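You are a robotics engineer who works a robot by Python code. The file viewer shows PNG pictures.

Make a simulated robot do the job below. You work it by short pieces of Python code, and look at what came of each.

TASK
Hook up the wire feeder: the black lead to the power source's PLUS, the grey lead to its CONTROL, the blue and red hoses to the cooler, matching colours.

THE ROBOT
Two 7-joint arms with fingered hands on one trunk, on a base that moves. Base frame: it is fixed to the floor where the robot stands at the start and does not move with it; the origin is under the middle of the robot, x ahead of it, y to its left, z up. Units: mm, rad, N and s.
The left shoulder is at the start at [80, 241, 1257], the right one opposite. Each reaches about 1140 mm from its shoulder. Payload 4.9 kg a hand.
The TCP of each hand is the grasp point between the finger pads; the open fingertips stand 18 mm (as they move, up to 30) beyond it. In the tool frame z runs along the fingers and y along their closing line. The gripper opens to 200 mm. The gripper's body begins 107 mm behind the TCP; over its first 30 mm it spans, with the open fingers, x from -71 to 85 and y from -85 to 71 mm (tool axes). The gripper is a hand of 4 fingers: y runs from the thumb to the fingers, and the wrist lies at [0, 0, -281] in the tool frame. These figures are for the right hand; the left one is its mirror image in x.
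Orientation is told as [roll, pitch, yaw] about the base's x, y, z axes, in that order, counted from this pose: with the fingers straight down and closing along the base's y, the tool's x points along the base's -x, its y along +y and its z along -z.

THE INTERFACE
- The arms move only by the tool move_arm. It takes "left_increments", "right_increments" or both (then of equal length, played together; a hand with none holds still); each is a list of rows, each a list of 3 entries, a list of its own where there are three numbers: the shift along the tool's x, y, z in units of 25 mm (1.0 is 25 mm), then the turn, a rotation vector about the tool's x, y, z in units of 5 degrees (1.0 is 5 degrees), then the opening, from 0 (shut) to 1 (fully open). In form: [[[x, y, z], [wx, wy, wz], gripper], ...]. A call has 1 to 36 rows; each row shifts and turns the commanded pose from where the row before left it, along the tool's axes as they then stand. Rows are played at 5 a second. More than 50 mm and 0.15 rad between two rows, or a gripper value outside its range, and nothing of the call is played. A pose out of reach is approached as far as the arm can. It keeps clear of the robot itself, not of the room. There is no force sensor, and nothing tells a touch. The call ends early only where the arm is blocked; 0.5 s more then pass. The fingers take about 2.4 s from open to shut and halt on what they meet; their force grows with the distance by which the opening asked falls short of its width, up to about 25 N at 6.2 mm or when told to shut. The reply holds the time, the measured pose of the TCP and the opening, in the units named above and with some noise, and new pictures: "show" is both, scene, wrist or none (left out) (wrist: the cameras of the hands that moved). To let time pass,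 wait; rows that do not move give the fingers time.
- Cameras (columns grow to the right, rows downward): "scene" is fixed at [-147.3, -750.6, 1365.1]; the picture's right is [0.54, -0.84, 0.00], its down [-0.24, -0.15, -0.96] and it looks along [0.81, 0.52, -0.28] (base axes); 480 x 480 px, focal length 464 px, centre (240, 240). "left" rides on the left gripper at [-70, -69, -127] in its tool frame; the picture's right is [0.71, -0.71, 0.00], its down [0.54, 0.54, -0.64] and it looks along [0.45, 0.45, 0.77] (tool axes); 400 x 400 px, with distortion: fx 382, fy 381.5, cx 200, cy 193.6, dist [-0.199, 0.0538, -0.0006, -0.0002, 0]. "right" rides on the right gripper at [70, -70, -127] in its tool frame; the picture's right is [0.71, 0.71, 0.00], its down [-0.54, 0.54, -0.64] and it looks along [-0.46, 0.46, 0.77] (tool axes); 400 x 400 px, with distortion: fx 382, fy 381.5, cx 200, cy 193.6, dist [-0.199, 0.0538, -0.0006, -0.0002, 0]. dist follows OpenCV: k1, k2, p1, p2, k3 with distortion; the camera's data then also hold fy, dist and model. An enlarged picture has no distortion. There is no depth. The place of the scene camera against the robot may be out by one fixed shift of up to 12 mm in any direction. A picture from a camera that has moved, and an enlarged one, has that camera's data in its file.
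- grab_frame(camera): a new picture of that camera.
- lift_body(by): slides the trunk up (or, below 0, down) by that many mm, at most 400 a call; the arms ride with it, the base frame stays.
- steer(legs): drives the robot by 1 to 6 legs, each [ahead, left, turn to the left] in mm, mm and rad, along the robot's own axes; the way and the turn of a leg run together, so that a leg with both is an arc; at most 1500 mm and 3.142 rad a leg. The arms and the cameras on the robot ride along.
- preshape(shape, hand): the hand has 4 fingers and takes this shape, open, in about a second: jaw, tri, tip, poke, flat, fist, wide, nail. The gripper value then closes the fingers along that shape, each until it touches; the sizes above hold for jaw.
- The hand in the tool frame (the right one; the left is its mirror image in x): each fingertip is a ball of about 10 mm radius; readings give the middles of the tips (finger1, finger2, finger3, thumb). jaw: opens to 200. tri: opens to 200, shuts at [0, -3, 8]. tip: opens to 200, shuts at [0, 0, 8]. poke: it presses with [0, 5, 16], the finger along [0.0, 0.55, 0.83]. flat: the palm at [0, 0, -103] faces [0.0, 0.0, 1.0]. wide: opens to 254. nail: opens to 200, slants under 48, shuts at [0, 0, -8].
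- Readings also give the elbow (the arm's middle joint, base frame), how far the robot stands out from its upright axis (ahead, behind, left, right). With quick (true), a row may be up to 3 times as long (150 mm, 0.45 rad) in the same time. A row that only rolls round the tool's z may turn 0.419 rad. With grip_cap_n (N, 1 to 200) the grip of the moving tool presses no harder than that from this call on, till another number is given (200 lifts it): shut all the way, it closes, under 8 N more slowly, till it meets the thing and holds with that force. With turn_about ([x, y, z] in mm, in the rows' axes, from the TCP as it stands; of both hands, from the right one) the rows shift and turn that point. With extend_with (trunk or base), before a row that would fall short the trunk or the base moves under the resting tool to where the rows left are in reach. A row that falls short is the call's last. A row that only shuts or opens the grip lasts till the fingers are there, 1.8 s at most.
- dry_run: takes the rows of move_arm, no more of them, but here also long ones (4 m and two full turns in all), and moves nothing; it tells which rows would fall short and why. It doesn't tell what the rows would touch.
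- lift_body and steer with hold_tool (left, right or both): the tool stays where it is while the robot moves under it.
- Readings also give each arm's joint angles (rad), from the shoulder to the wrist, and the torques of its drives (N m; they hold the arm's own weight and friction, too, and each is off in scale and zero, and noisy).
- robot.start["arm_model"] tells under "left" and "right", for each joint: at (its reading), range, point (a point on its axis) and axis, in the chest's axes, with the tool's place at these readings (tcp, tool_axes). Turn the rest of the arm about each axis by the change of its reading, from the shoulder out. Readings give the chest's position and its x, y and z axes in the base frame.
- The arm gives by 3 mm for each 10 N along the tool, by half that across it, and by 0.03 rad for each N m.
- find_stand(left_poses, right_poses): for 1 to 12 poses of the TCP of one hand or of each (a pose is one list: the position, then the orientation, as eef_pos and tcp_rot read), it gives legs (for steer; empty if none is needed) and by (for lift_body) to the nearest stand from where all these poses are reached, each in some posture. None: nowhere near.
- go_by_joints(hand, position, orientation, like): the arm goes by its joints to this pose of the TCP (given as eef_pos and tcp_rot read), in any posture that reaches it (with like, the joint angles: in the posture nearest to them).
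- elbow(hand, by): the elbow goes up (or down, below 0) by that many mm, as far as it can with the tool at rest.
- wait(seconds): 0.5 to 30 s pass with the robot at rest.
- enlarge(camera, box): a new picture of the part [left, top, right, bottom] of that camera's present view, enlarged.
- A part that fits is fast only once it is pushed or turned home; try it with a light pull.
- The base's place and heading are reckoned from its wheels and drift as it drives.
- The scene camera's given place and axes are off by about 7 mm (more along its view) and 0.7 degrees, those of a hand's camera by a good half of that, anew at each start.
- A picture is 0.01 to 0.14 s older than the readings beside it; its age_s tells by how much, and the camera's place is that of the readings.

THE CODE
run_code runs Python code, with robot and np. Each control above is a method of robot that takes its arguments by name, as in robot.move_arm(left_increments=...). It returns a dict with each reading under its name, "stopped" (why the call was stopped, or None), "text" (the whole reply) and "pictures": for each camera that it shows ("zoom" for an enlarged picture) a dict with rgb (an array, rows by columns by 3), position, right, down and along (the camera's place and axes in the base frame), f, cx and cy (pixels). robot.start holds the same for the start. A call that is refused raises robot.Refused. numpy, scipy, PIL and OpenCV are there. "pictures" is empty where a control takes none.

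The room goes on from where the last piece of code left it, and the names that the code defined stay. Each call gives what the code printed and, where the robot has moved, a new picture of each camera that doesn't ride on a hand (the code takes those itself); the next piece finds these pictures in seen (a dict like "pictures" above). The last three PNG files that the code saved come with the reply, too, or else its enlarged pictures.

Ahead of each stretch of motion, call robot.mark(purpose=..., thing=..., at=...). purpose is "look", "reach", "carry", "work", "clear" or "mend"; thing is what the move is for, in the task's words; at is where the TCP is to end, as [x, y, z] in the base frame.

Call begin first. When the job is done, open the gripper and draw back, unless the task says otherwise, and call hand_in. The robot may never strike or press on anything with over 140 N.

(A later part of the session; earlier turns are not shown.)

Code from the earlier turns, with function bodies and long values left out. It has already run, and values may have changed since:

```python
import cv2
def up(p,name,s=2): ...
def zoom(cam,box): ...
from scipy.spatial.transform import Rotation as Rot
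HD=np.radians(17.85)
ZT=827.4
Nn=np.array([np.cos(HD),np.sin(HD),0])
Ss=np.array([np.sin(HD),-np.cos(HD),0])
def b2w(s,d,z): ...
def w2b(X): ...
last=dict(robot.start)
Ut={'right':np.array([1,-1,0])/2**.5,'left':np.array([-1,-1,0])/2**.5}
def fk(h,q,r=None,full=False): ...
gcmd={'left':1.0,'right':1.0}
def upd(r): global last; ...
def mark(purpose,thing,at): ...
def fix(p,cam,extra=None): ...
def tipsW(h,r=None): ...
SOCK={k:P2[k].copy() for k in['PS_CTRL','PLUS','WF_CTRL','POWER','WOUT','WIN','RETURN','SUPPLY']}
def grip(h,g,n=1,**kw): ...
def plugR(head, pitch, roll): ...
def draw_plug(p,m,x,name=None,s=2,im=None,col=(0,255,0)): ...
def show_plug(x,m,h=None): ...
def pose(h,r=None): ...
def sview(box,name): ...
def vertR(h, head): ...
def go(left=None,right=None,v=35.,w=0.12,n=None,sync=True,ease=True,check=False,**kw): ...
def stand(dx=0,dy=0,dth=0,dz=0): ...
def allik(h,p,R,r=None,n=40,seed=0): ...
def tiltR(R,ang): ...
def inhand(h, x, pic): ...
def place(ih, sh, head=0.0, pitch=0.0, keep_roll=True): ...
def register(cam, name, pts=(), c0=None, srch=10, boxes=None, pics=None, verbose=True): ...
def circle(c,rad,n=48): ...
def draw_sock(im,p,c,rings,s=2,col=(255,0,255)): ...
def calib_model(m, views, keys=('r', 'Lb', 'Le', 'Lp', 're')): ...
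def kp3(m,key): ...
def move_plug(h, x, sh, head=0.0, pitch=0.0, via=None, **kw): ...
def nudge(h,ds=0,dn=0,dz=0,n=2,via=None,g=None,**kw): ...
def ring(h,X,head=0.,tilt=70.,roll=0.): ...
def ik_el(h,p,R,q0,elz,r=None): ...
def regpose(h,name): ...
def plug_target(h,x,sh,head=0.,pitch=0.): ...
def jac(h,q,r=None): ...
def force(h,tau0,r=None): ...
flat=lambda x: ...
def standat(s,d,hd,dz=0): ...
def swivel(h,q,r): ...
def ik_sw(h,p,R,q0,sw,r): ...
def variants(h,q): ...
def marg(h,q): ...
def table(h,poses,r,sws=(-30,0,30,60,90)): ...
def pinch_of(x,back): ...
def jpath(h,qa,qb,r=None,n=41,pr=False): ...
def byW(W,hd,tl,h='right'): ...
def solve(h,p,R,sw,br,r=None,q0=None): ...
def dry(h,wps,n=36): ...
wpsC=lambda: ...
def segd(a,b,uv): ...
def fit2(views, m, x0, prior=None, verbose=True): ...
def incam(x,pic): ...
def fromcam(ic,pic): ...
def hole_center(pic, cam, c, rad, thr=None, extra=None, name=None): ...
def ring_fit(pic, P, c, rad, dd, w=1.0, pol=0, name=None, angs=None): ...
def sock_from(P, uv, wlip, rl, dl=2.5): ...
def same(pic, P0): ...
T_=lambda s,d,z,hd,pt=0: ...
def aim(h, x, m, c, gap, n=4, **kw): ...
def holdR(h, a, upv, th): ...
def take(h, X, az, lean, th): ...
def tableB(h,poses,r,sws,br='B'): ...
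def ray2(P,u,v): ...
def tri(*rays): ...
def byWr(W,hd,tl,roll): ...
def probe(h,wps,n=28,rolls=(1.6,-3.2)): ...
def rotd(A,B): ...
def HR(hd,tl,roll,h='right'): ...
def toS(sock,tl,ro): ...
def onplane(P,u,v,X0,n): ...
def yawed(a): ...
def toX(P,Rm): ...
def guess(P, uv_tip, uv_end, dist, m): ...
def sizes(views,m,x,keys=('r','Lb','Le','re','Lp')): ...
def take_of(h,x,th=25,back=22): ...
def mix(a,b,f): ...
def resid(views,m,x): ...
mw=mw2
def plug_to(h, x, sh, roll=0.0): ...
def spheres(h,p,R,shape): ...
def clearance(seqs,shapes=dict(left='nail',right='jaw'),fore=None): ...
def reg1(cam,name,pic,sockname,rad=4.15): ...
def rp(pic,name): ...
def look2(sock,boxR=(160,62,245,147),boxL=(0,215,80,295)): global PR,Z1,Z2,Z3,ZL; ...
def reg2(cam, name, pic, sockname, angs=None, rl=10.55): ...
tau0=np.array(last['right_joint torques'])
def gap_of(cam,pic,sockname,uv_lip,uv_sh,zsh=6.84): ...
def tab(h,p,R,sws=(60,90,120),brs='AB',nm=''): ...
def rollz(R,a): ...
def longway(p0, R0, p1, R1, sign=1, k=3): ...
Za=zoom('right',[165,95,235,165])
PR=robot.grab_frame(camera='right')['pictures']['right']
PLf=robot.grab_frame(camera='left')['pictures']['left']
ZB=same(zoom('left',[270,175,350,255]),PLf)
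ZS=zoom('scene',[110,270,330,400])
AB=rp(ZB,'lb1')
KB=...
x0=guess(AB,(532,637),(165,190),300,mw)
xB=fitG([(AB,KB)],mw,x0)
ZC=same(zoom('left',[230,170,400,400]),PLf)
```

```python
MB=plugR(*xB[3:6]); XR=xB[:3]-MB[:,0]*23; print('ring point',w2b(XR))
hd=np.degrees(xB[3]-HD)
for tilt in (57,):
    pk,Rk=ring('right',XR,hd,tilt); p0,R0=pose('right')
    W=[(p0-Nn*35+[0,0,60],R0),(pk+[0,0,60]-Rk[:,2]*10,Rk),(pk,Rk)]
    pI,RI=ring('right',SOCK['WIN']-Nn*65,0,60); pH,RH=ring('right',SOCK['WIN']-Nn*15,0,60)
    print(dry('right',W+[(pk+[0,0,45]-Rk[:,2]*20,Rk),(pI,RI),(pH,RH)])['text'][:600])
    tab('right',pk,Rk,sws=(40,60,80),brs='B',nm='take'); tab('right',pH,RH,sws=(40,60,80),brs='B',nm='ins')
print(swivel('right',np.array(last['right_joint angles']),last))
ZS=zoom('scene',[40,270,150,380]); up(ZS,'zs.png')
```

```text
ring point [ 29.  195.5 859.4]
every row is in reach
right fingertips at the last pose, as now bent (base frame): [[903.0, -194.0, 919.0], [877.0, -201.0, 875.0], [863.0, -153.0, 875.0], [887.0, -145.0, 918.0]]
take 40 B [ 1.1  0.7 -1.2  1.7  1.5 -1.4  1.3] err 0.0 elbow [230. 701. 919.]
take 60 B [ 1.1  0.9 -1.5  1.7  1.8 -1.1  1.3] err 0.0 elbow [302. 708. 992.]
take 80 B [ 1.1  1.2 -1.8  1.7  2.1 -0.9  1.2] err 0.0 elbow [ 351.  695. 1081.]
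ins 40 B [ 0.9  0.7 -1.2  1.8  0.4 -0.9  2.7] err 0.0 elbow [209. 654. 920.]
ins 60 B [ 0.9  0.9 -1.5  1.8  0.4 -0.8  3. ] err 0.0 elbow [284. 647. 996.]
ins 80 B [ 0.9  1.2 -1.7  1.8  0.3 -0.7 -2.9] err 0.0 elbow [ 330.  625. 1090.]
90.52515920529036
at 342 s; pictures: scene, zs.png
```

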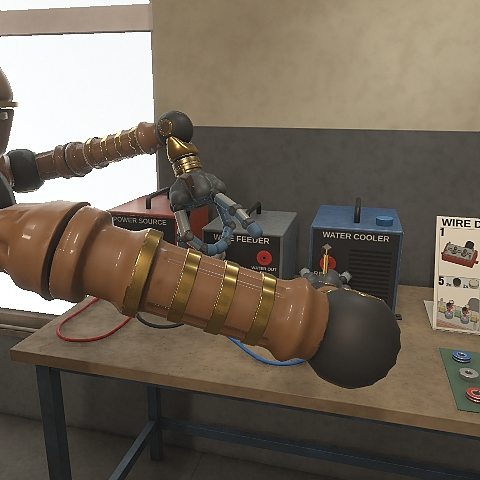

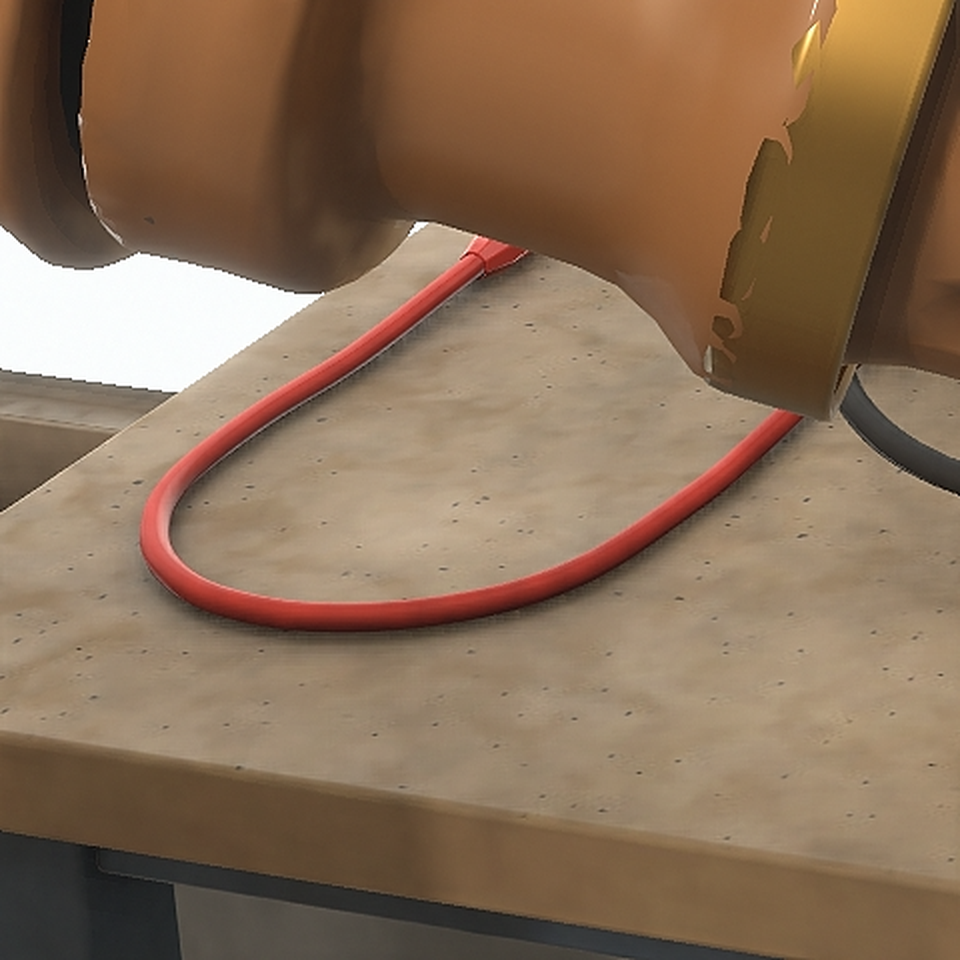

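```python
PS=fix(ZS,'scene')
px=[(478,263),(420,305),(350,358),(280,402),(215,447),(170,488),(154,530),(165,567),(205,596),(270,613),(350,616),(450,607),(550,582),(630,542),(700,492),(790,422)]
RH_=np.array([onplane(PS,u,v,np.array([0,0,ZT+4.2]),np.array([0,0,1.])) for u,v in px]); Ls=np.r_[0,np.cumsum(np.linalg.norm(np.diff(RH_,axis=0),axis=1))]
for X,l in zip(RH_,Ls): print(np.round(w2b(X)),round(l))
print('front edge',[w2b(onplane(PS,u,v,np.array([0,0,ZT]),np.array([0,0,1.]))) for u,v in [(10,730),(480,802),(950,873)]])
print('left edge',[w2b(onplane(PS,u,v,np.array([0,0,ZT]),np.array([0,0,1.]))) for u,v in [(5,512),(180,393)]])
print(Ut, pose('left')[1])
```

```text
[-348.   81.  825.] 0
[-347.  116.  825.] 35
[-346.  157.  825.] 77
[-348.  191.  825.] 110
[-349.  223.  825.] 143
[-345.  250.  825.] 170
[-333.  274.  825.] 197
[-317.  293.  825.] 221
[-296.  304.  825.] 245
[-273.  308.  825.] 269
[-251.  304.  825.] 291
[-228.  292.  825.] 317
[-209.  272.  825.] 345
[-200.  244.  825.] 374
[-196.  211.  825.] 407
[-193.  162.  825.] 457
front edge [array([-305.7,  374.6,  820.5]), array([-169.2,  373.7,  820.5]), array([-40.8, 372.5, 820.5])]
left edge [array([-387. ,  268.9,  820.5]), array([-387.1,  185.9,  820.5])]
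{'right': array([ 0.7, -0.7,  0. ]), 'left': array([-0.7, -0.7,  0. ])} [[ 0.2  1.  -0.1]
 [ 0.9 -0.2 -0.5]
 [-0.5  0.  -0.9]]
at 342 s; pictures: none, as the robot has not moved
```

```python
def bv(s,d,z=0.): return s*Ss-d*Nn+np.array([0,0,z])
def cageR(h,t,zdir,k):
    # hose direction t (long side); the camera side lies k quarter turns from t about the tool's z
    z=np.array(zdir,float)/np.linalg.norm(zdir); t=np.array(t,float); t=t-(t@z)*z; t/=np.linalg.norm(t)
    u=Rot.from_rotvec(z*k*np.pi/2).as_matrix()@t; ut=Ut[h]; zt=np.array([0,0,1.])
    return np.c_[u,np.cross(z,u),z]@np.c_[ut,np.cross(zt,ut),zt].T
np.set_printoptions(precision=2,suppress=True)
DOWN=np.array([0,0,-1.])
for k in range(4):
    print('k',k)
    for nm,X,t,z in [('pick',b2w(-330,278,840),bv(.6,.8),DOWN),('edge',b2w(-300,425,825),bv(.8,.6),DOWN),('hold1',b2w(110,300,1280),bv(.7,-.7),bv(.5,-.3,-.8)),('hold2',b2w(230,200,1170),bv(0,-1),bv(.77,0,-.64))]:
        R=cageR('left',t,z,k); cam=R@Ut['left']; q,e=solve('left',X,R,75,'A'); print('  ',nm,q,round(e,1),'cam side (s,d,z)',np.array([cam@Ss,-cam@Nn,cam[2]]),'elbow',np.round(w2b(fk('left',q,last,True)[2][3])))
np.set_printoptions(precision=1,suppress=True)
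```

```text
k 0
   pick [ 1.01  1.19 -1.74  2.28 -1.97  1.69 -1.7 ] 0.0 cam side (s,d,z) [0.6 0.8 0. ] elbow [-743.  309. 1087.]
   edge [ 0.87  1.17 -1.92  2.52 -2.08  1.7  -1.  ] 0.0 cam side (s,d,z) [0.8 0.6 0. ] elbow [-690.  286. 1071.]
   hold1 [ 0.07  1.67 -1.08  1.8  -1.9   1.67  0.44] 0.0 cam side (s,d,z) [ 0.51 -0.65  0.56] elbow [-368.  229. 1320.]
   hold2 [ 0.13  1.51 -1.28  1.46 -1.72  0.97  0.85] 0.0 cam side (s,d,z) [ 0. -1. -0.] elbow [-386.  220. 1241.]
k 1
   pick [ 1.01  1.19 -1.74  2.28 -1.97  1.69  3.02] 0.0 cam side (s,d,z) [-0.8  0.6  0. ] elbow [-742.  309. 1087.]
   edge [ 0.87  1.17 -1.92  2.52 -2.08  1.7  -2.57] 0.0 cam side (s,d,z) [-0.6  0.8  0. ] elbow [-690.  286. 1071.]
   hold1 [ 0.07  1.67 -1.08  1.8  -1.9   1.67 -1.13] 0.0 cam side (s,d,z) [0.7  0.7  0.17] elbow [-368.  229. 1319.]
   hold2 [ 0.13  1.51 -1.28  1.46 -1.72  0.97 -0.72] 0.0 cam side (s,d,z) [ 0.64 -0.    0.77] elbow [-386.  220. 1241.]
k 2
   pick [ 1.01  1.19 -1.74  2.28 -1.97  1.69  1.45] 0.0 cam side (s,d,z) [-0.6 -0.8  0. ] elbow [-742.  309. 1087.]
   edge [ 0.87  1.17 -1.92  2.52 -2.08  1.7   2.14] 0.0 cam side (s,d,z) [-0.8 -0.6  0. ] elbow [-690.  286. 1071.]
   hold1 [ 0.07  1.67 -1.08  1.8  -1.9   1.67 -2.7 ] 0.0 cam side (s,d,z) [-0.51  0.65 -0.56] elbow [-368.  229. 1320.]
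   hold2 [ 0.13  1.51 -1.28  1.46 -1.72  0.97 -2.29] 0.0 cam side (s,d,z) [-0.  1.  0.] elbow [-386.  220. 1241.]
k 3
   pick [ 1.01  1.19 -1.74  2.28 -1.96  1.69 -0.13] 0.0 cam side (s,d,z) [ 0.8 -0.6  0. ] elbow [-742.  309. 1087.]
   edge [ 0.68  1.11  1.3  -2.14  1.05  1.6   0.4 ] 0.0 cam side (s,d,z) [ 0.6 -0.8  0. ] elbow [-690.  286. 1071.]
   hold1 [ 0.07  1.67 -1.08  1.8  -1.9   1.67  2.01] 0.0 cam side (s,d,z) [-0.7  -0.7  -0.17] elbow [-368.  229. 1320.]
   hold2 [ 0.13  1.51 -1.28  1.46 -1.72  0.97  2.42] 0.0 cam side (s,d,z) [-0.64  0.   -0.77] elbow [-386.  220. 1241.]
at 342 s; pictures: none, as the robot has not moved
```

```python
ZE=rp(zoom('left',[300,0,400,100]),'lb1'); g=np.asarray(ZE['rgb']).astype(float); e=g[...,0]-g[...,2]
for u in (90,160,240,320,380):
    col=cv2.GaussianBlur(e,(0,0),1.5)[:,u]; v=np.argmax(np.gradient(col)); print(u,v,w2b(onplane(ZE,(u+.5)*2,(v+.5)*2,np.array([0,0,ZT]),np.array([0,0,1.]))))
XG=b2w(-331,277,ZT); RG=cageR('left',bv(.56,.83),DOWN,0)
pL0,RL0=pose('left'); WL=[(b2w(-150,310,1075),Rot.from_matrix([RL0,RG]).mean().as_matrix(),0.2),(XG+[0,0,95],RG,0.2)]
p0,R0=pose('right'); pk,Rk=ring('right',XR,hd,57); preB=pk+[0,0,58]-Rk[:,2]*8
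WR=[(p0-Nn*25+[0,0,55],R0,0.22),(b2w(200,150,985),Rot.from_matrix([R0,Rk]).mean().as_matrix(),0.22),(preB,Rk,0.22)]
sq=go(left=WL,right=WR,check=True); print(clearance(sq,dict(left='nail',right='jaw')))
```

```text
90 38 [ 82.9 376.8 820.5]
160 59 [ 64.1 377.  820.5]
240 84 [ 43.  376.9 820.5]
320 109 [ 22.5 376.9 820.5]
380 127 [  7.5 377.  820.5]
16 rows
every row is in reach
left fingertips at the last pose, as now bent (base frame): [[506.0, 58.0, 917.0], [499.0, 186.0, 925.0], [476.0, 313.0, 916.0], [484.0, 184.0, 924.0]]
right fingertips at the last pose, as now bent (base frame): [[706.0, -128.0, 944.0], [702.0, -156.0, 901.0], [652.0, -149.0, 901.0], [655.0, -122.0, 943.0]]
[124, 133, 152, 193, 226, 238, 247, 255, 259, 254, 250, 245, 242, 239, 235, 231]
at 342 s; pictures: scene, 1171_zoom.png
```

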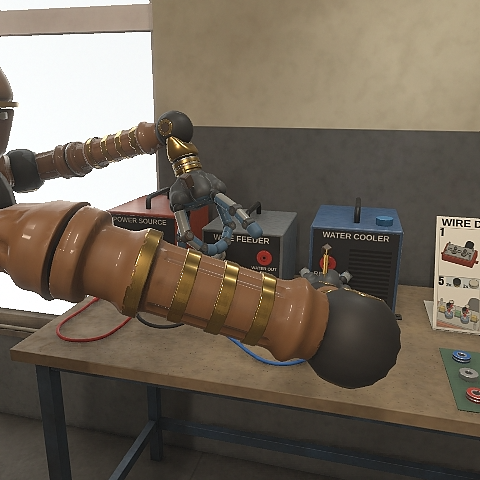

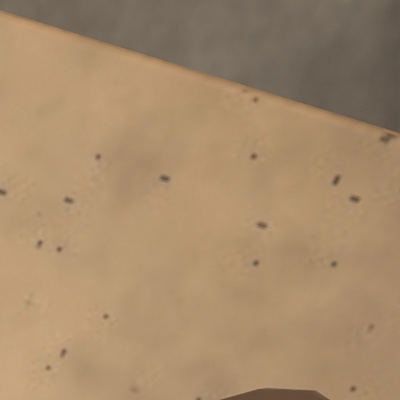

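```python
mark('mend','second blue hose plug, slipped from the left hand',preB)
r=robot.preshape(shape='jaw',hand='left'); upd(r); gcmd['left']=1.0
go(left=WL,right=WR,n=20,grip_cap_n=20)
PR=robot.grab_frame(camera='right')['pictures']['right']; up(PR,'pr.png')
PLf=robot.grab_frame(camera='left')['pictures']['left']; up(PLf,'pl.png')
```

```text
left tcp(b) [-329.4  276.8  918.1] err(s,d,z) [ 1.6 -0.2  2.7] rot err [-0.16  0.1  -0.18] grip 38.8 
  tips [[-29.7, -0.3, 8.2], [-0.1, 29.5, 7.8], [29.4, 0.1, 8.0], [0.0, -28.7, 8.1]] 
  q [0.97, 1.415, -1.644, 2.337, -1.737, 1.621, -1.656] tau [2.58, 31.91, 17.89, -0.74, 0.62, 0.47, 0.2] elbow(b) [-744.8  277.1 1180.7]
right tcp(b) [ 41.6 197.7 928.4] err(s,d,z) [ 0.4 -3.5  2.3] rot err [ 0.04  0.35 -0.25] grip 44.4 
  tips [[32.1, 0.0, 8.5], [-0.4, 30.9, 8.1], [-32.2, -0.2, 8.4], [0.4, -31.6, 8.0]] 
  q [0.963, 1.728, -2.124, 1.778, -0.147, 0.576, -2.538] tau [1.68, 39.43, 10.95, -0.64, 1.62, 0.1, -0.31] elbow(b) [ 364.7  636.9 1305.9]
t 348.1 20 rows []
at 348 s; pictures: scene, pr.png, pl.png
```

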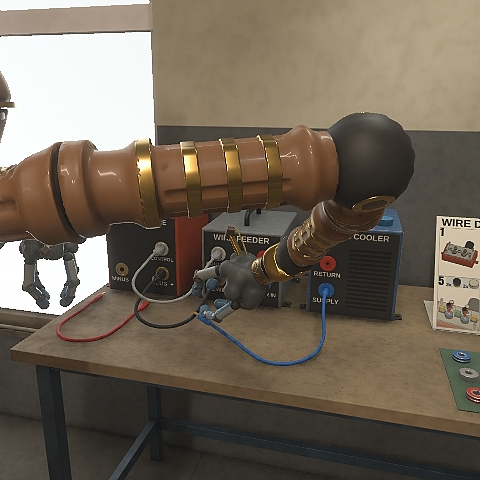

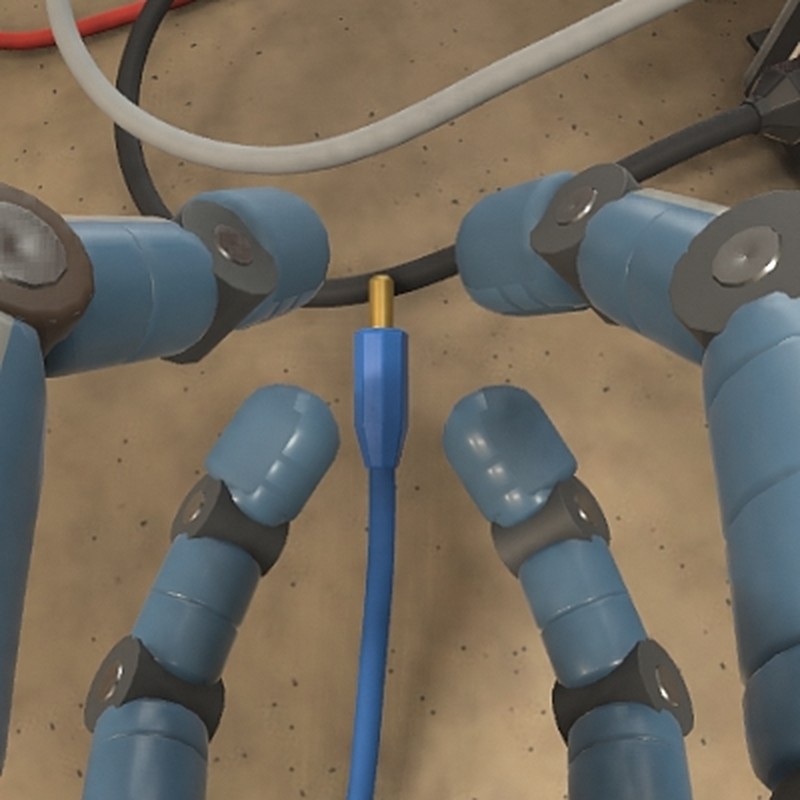

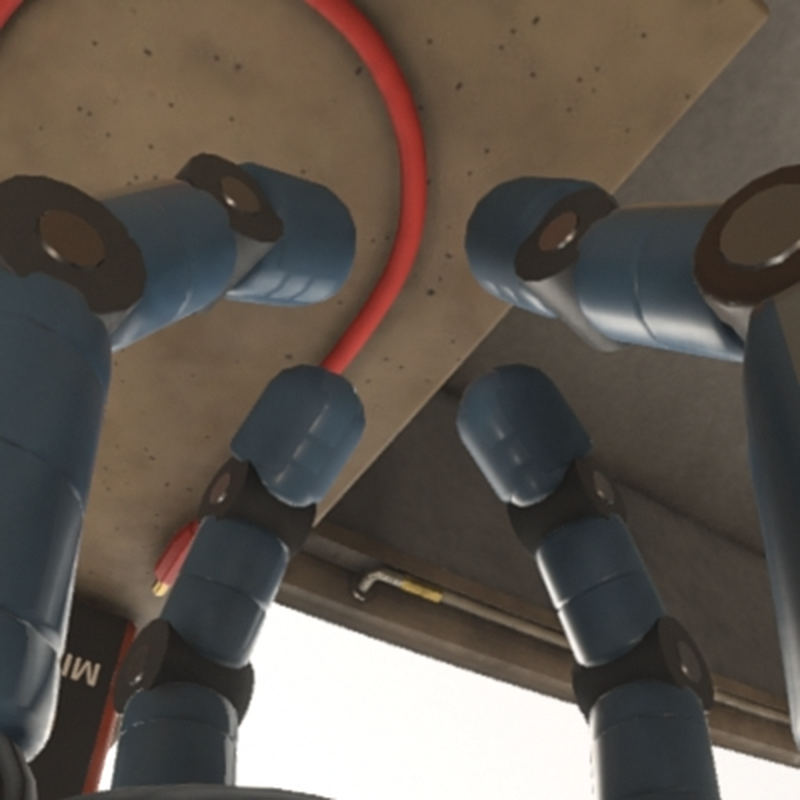

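```python
register('right','rb1')
Z1=rp(zoom('right',[138,130,243,235]),'rb1'); draw_plug(Z1,mw,xB,'z1d.png'); up(Z1,'z1.png')
ZS=sview([170,270,260,360],'zs.png')
```

```text
rb1 94 matches; corr [-1.2  0.5 -0.1] [ 0.02 -0.1  -0.1 ] sd [0.37, 0.34, 0.17] rms 0.2
at 348 s; pictures: z1d.png, z1.png, zs.png
```

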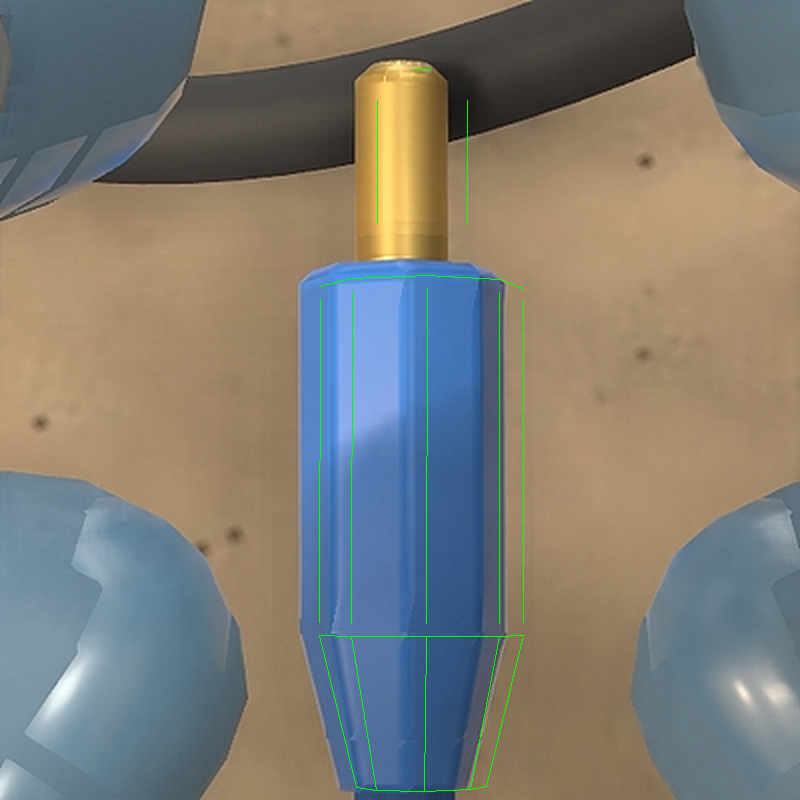

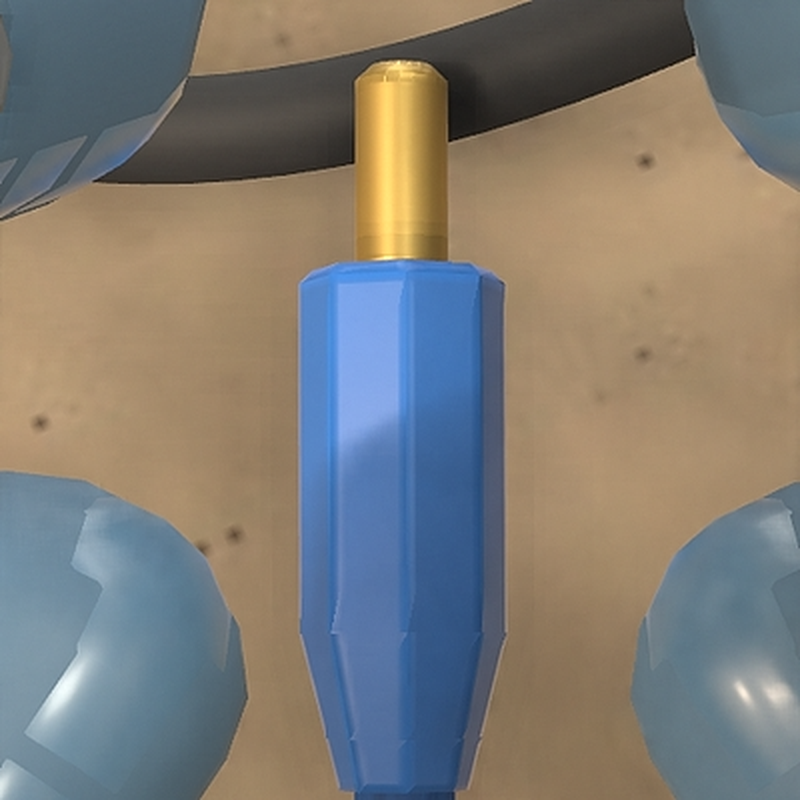

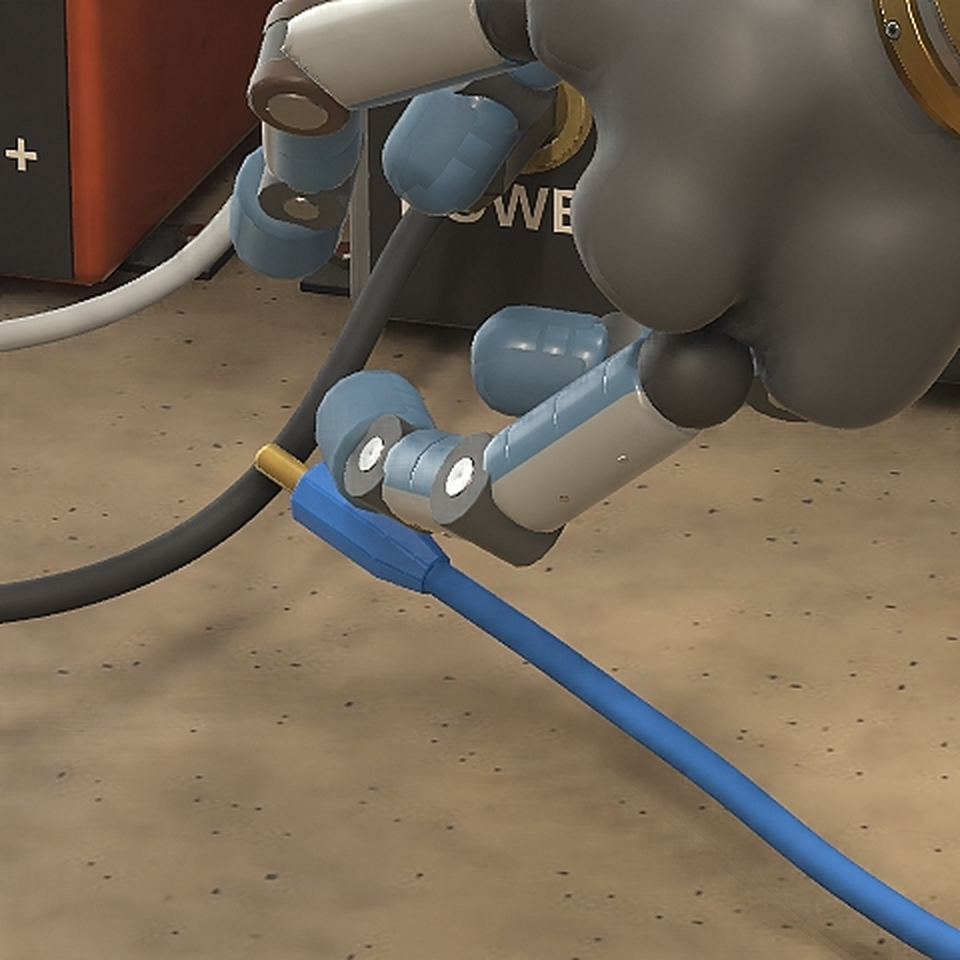

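```python
K1=dict(s6=(300,283),s2=(505,283),s0=(408,273),b6=(300,632),b2=(507,634),b0=(408,634),e6=(338,788),e2=(471,789),t=(400,62),pL=(356,150),pR=(448,150))
xB2=fitG([(AB,KB),(Z1,K1)],mw,xB); show_plug(xB2,mw)
p,R=regpose('right','rb1'); print(w2b(p)); print([w2b(t) for t in tipsW('right')])
# lower-left finger: outline points in the scene view, cast on that finger's plane
tipsb=[w2b(t) for t in tipsW('right')]; i=max(range(4),key=lambda j:tipsb[j][1]-tipsb[j][2]); tp=np.array(last['right_fingertips'][i]); rad_=np.r_[tp[:2],0]/np.linalg.norm(tp[:2]); nrm=R@np.cross([0,0,1],rad_)
print('finger',i,tp)
OUT=[]
for uv in [(365,420),(345,495),(385,510),(440,528),(485,550),(525,565),(555,545),(620,490),(700,425)]:
    X=onplane(ZS,*uv,p,nrm); t=R.T@(X-p); OUT.append([t@rad_,t[2]]); print(uv,'radial,z',np.round([t@rad_,t[2]],1))
```

```text
rms 2.42 sd [0.1 0.1 0.3] [0.7 0.6 0.2] res [2, 1, 2, -2, -2, 0, 2, -5, 0, -1, -1, -5, 0, 2, -1, -1, 0, -3, 5, 3, -1, 2, 0, -3, 2, -1, 1, -4, 0, 3, 0, 1, 1, 3, 0, 1, -1, 0, -8, -3, -2, -2]
shoulder(b) [  9.1 187.8 869. ] tip(b) [ -5.6 181.  873.4] head/pitch/roll [ 65.2  15.2 -18.2]
[ 40.6 198.3 928.5]
[array([ 34.3, 169.6, 942.7]), array([ 56.1, 181.4, 905.3]), array([ 37.3, 221.6, 905. ]), array([ 15.7, 210.3, 943.2])]
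finger 2 [-32.2  -0.2   8.4]
(365, 420) radial,z [31.5 11.8]
(345, 495) radial,z [50.2 12.4]
(385, 510) radial,z [59.2 -5.2]
(440, 528) radial,z [ 70.3 -28.4]
(485, 550) radial,z [ 81.  -47.2]
(525, 565) radial,z [ 89.  -63.1]
(555, 545) radial,z [ 87.  -72.2]
(620, 490) radial,z [ 79.9 -91. ]
(700, 425) radial,z [  72.  -113.8]
at 348 s; pictures: none, as the robot has not moved
```

```python
xB=xB2; MB=plugR(*xB[3:6]); XR=xB[:3]-MB[:,0]*23.5+[0,0,1.5]; hd=np.degrees(xB[3]-HD)
pk,Rk=ring('right',XR,hd,61)
mark('mend','second blue hose plug',pk)
go(right=[(pk+[0,0,22],Rk,None),(pk,Rk,None)],n=8)
PR=robot.grab_frame(camera='right')['pictures']['right']; up(PR,'pr.png')
ZS=sview([170,270,260,360],'zs.png'); show_plug(xB,mw,'right')
```

```text
right tcp(b) [ 36.5 201.7 866. ] err(s,d,z) [ 0.4  1.5 -2.2] rot err [-0.22 -0.31  0.13] grip 44.4 
  tips [[32.1, 0.0, 8.5], [-0.4, 30.9, 8.1], [-32.2, -0.2, 8.4], [0.4, -31.6, 8.0]] 
  q [0.988, 1.536, -2.121, 1.696, -0.248, 0.6, -2.595] tau [1.27, 40.47, 10.91, 3.15, 1.71, 0.06, -0.28] elbow(b) [ 368.6  645.1 1223.5]
t 350.1 8 rows []
shoulder(b) [  9.1 187.8 869. ] tip(b) [ -5.6 181.  873.4] head/pitch/roll [ 65.2  15.2 -18.2]
  angle to tool z 44.4 tips in plug axes (nose,right,up): [array([-8.9, 25.4,  8.5]), array([-40.5,  14.6, -21.4]), array([-40.8, -27.8,  -8.1]), array([ -9.4, -17. ,  22.6])]
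at 350 s; pictures: scene, pr.png, zs.png
```

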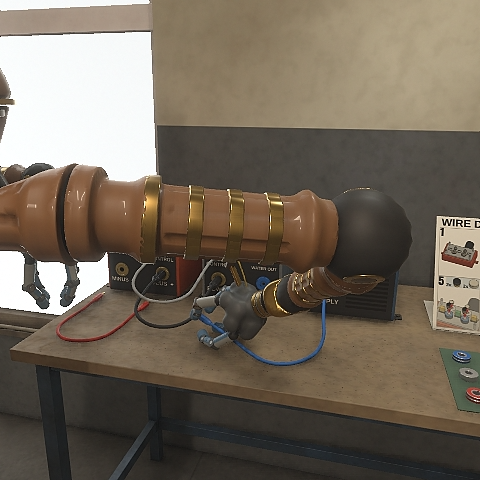

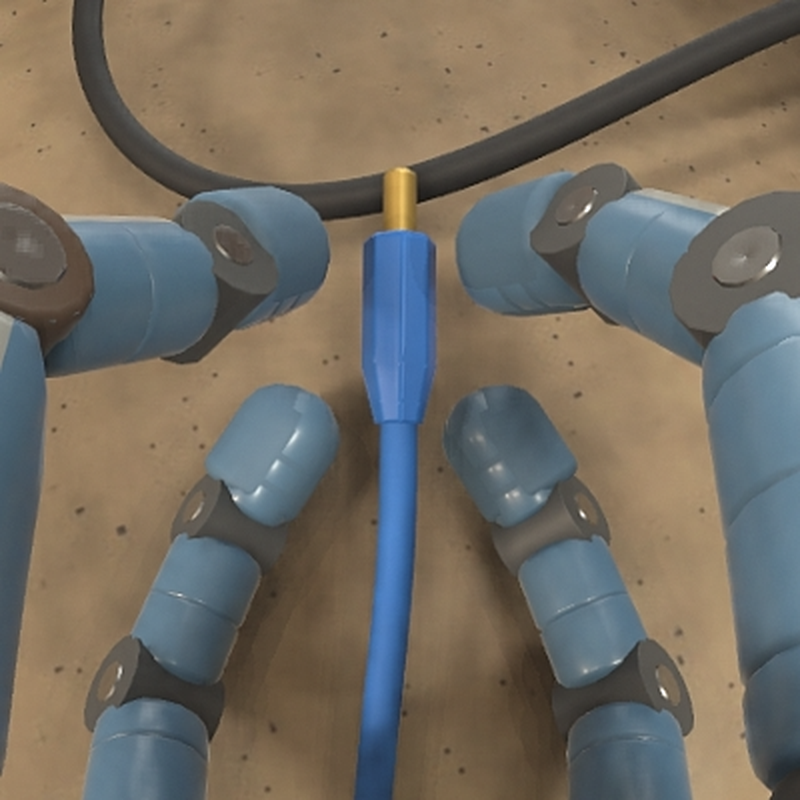

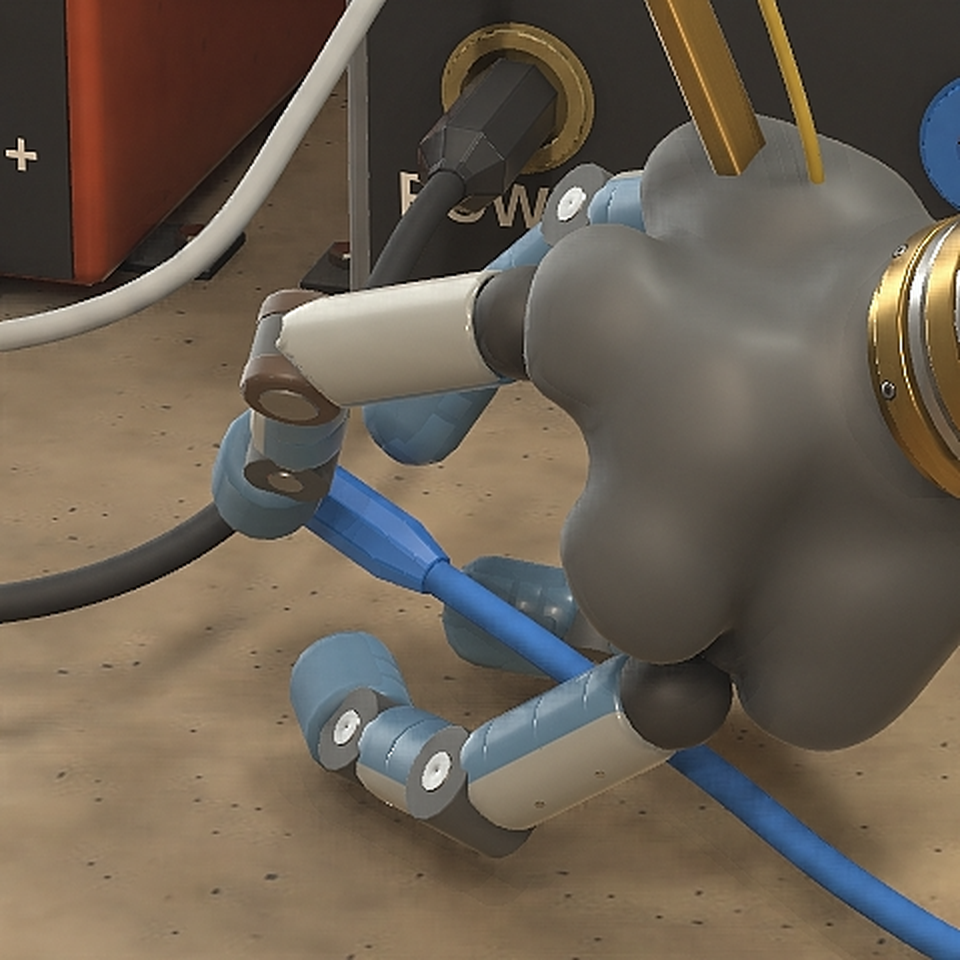

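```python
grip('right',0.0,n=1,grip_cap_n=10)
PR=robot.grab_frame(camera='right')['pictures']['right']; up(PR,'pr.png')
ZS=sview([170,270,260,360],'zs.png')
```

```text
right tcp(b) [ 36.5 201.8 866.3] err(s,d,z) [ 0.4  1.5 -1.9] rot err [-0.23 -0.31  0.12] grip 13.8 
  tips [[17.5, -0.5, 8.7], [0.1, 16.1, 8.0], [-16.4, -1.1, 7.9], [0.2, -15.1, 8.2]] 
  q [0.988, 1.536, -2.121, 1.696, -0.248, 0.599, -2.595] tau [1.33, 39.26, 11.09, 2.56, 1.82, 0.14, -0.29] elbow(b) [ 368.6  645.1 1223.5]
t 351.8 None []
at 352 s; pictures: scene, pr.png, zs.png
```

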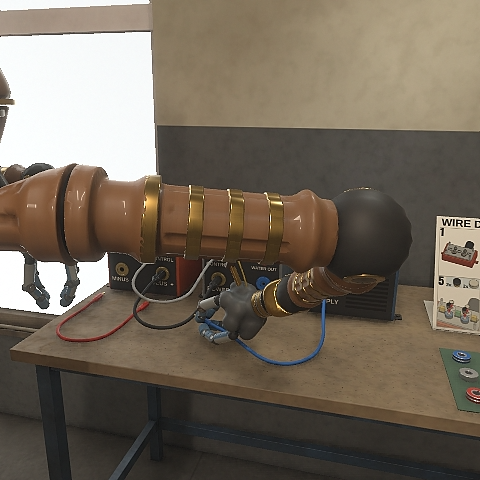

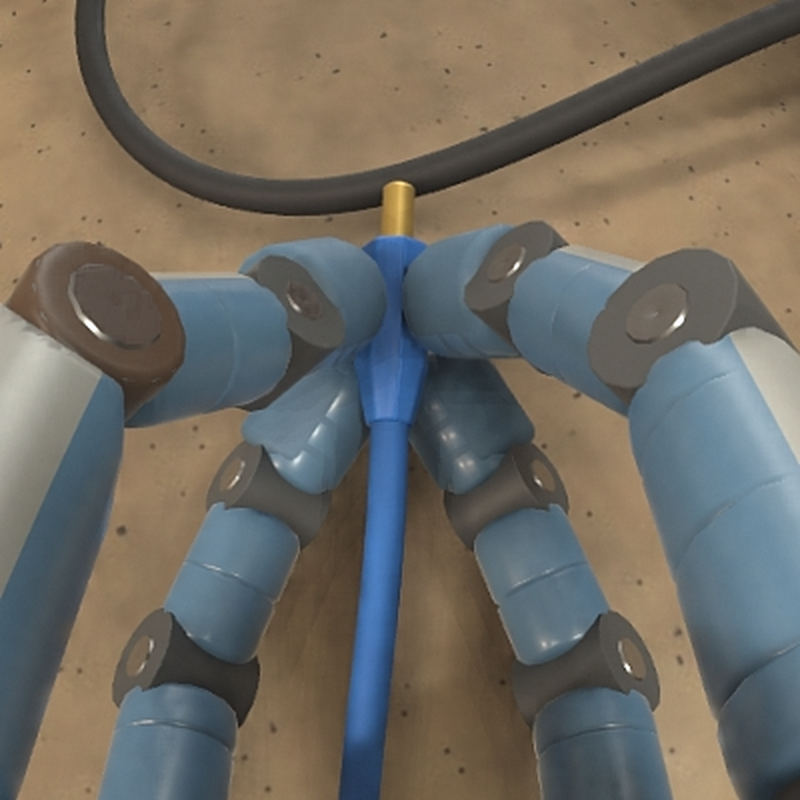

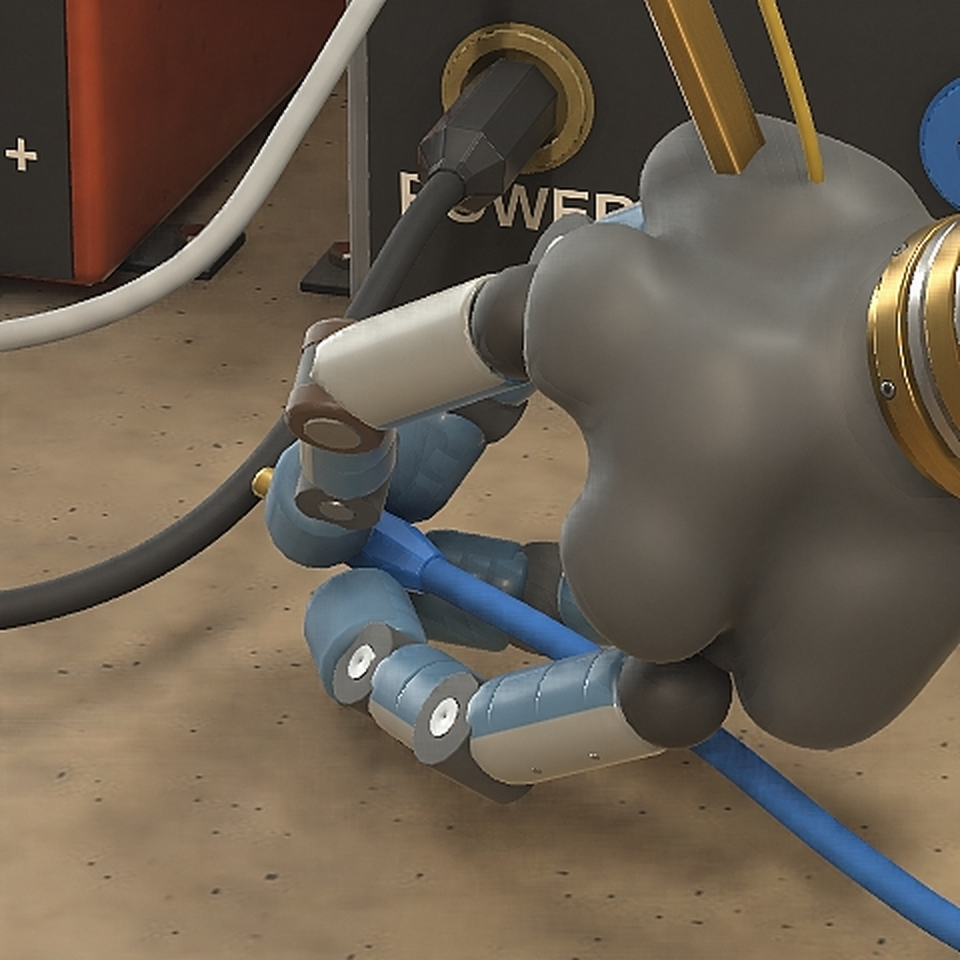

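```python
Z1=fix(same(zoom('right',[163,83,237,157]),PR),'right'); Z2=fix(same(zoom('right',[163,158,233,228]),PR),'right'); up(Z1,'z1.png'); up(Z2,'z2.png')
```

```text
at 352 s; pictures: z1.png, z2.png
```

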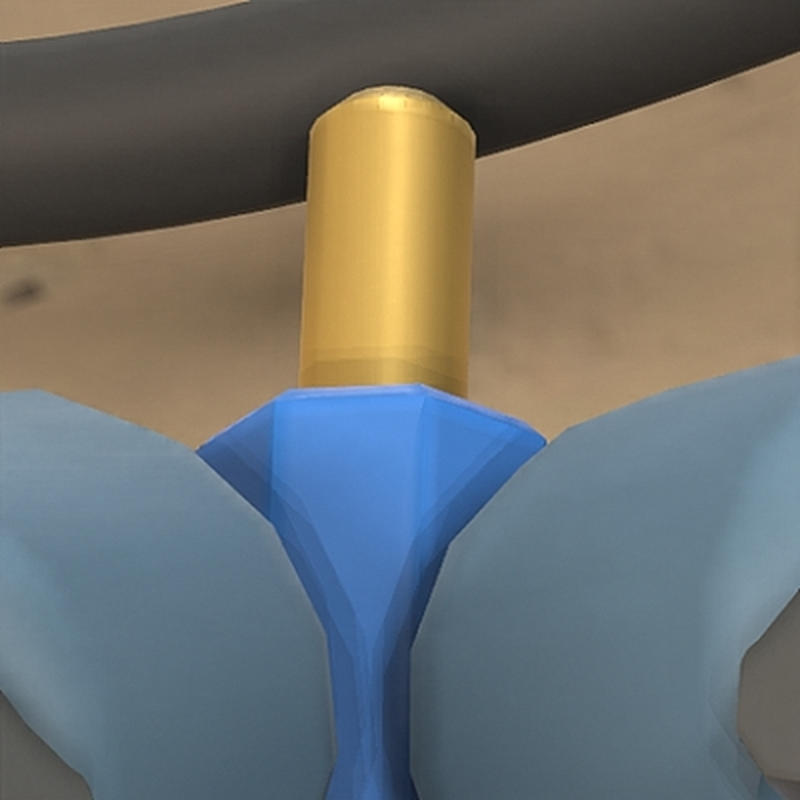

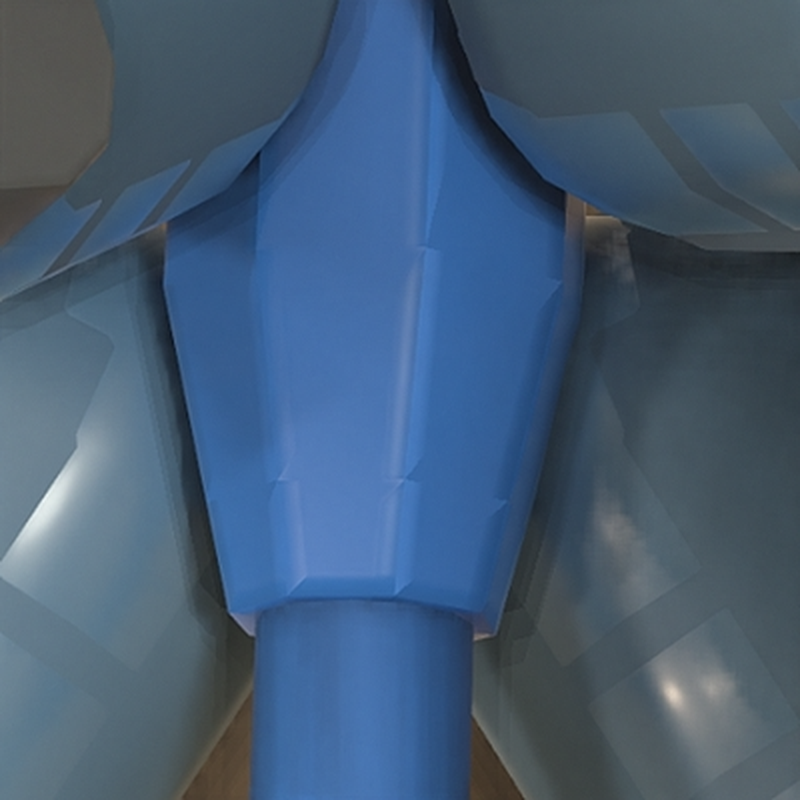

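```python
K1=dict(t=(391,86),pL=(305,260),pR=(472,260),s7=(273,398),s0=(425,392),s1=(549,437))
K2=dict(b6=(163,282),b0=(425,247),b1=(563,281),e6=(228,613),e7=(285,596),e0=(397,594),e1=(486,617),e2=(497,635))
xh=fitG([(Z1,K1),(Z2,K2)],mw,xB); show_plug(xh,mw,'right'); ICb=incam(xh,Z1)
pI,RI=plug_target('right',xh,SOCK['WIN']-Nn*42)
p0,R0=pose('right'); f=plugR(*xh[3:6])[:,0]
WR=[(p0-f*22+[0,0,22],R0,None),(b2w(110,150,905),Rot.from_matrix([R0,RI]).mean([.3,.7]).as_matrix(),None),(pI,RI,None)]
print(w2b(pI),np.degrees(np.arccos(-RI[2,2])))
sq=go(right=WR,n=16,check=True); print(dry('right',[(a,b) for a,b,_ in WR]+[(pI+Nn*50,RI)])['text'])
```

```text
rms 3.01 sd [0.  0.2 0.2] [0.4 0.4 0.1] res [-6, 1, 0, -1, 3, -1, 1, -1, -3, -2, 0, 10, 1, 3, 0, 4, -2, -1, 2, -2, -2, 0, -2, -5, 3, 1]
shoulder(b) [  8.6 188.1 864.6] tip(b) [ -6.4 180.7 866.1] head/pitch/roll [63.8  5.4 -9.7]
  angle to tool z 34.6 tips in plug axes (nose,right,up): [array([-16.5,  13.5,   8.6]), array([-30.8,  10.1, -10.5]), array([-31.2, -13.3,  -6.1]), array([-18.7,  -8.9,  11.1])]
[130.2  72.1 900.1] 55.4121962573837
16 rows
every row is in reach
right fingertips at the last pose, as now bent (base frame): [[843.0, -199.0, 905.0], [830.0, -201.0, 886.0], [822.0, -179.0, 887.0], [835.0, -176.0, 905.0]]
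every row is in reach
right fingertips at the last pose, as now bent (base frame): [[890.0, -184.0, 905.0], [877.0, -186.0, 885.0], [869.0, -164.0, 887.0], [883.0, -161.0, 905.0]]
at 352 s; pictures: scene
```

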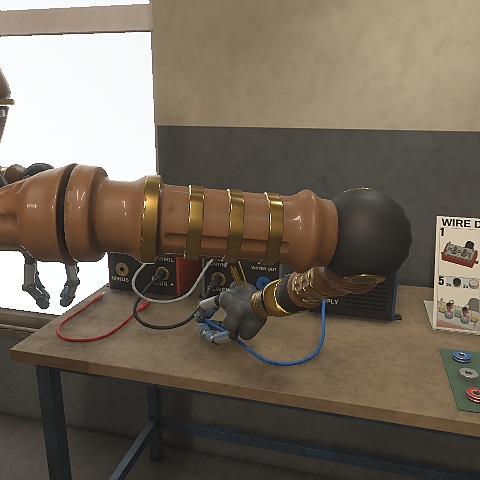

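```python
mark('carry','blue hose plug to the wire feeder WATER IN',pI)
go(right=WR,n=18)
PR=robot.grab_frame(camera='right')['pictures']['right']; up(PR,'pr.png')
Z1=same(zoom('right',[163,83,237,157]),PR); Z2=same(zoom('right',[163,158,233,228]),PR); up(Z1,'z1.png'); up(Z2,'z2.png')
```

```text
right tcp(b) [131.6  73.  900.4] err(s,d,z) [1.4 0.9 0.3] rot err [ 0.04 -0.06 -0.14] grip 12.7 
  tips [[14.8, -0.8, 8.3], [-0.4, 16.1, 8.9], [-15.9, 0.2, 7.6], [-0.2, -14.7, 7.7]] 
  q [0.848, 1.684, -2.129, 1.929, 0.171, -0.614, -2.206] tau [0.95, 39.89, 11.45, 0.58, -1.17, -0.8, -0.28] elbow(b) [ 347.8  586.8 1286.3]
t 356.2 18 rows []
at 356 s; pictures: scene, pr.png, z1.png, z2.png
```

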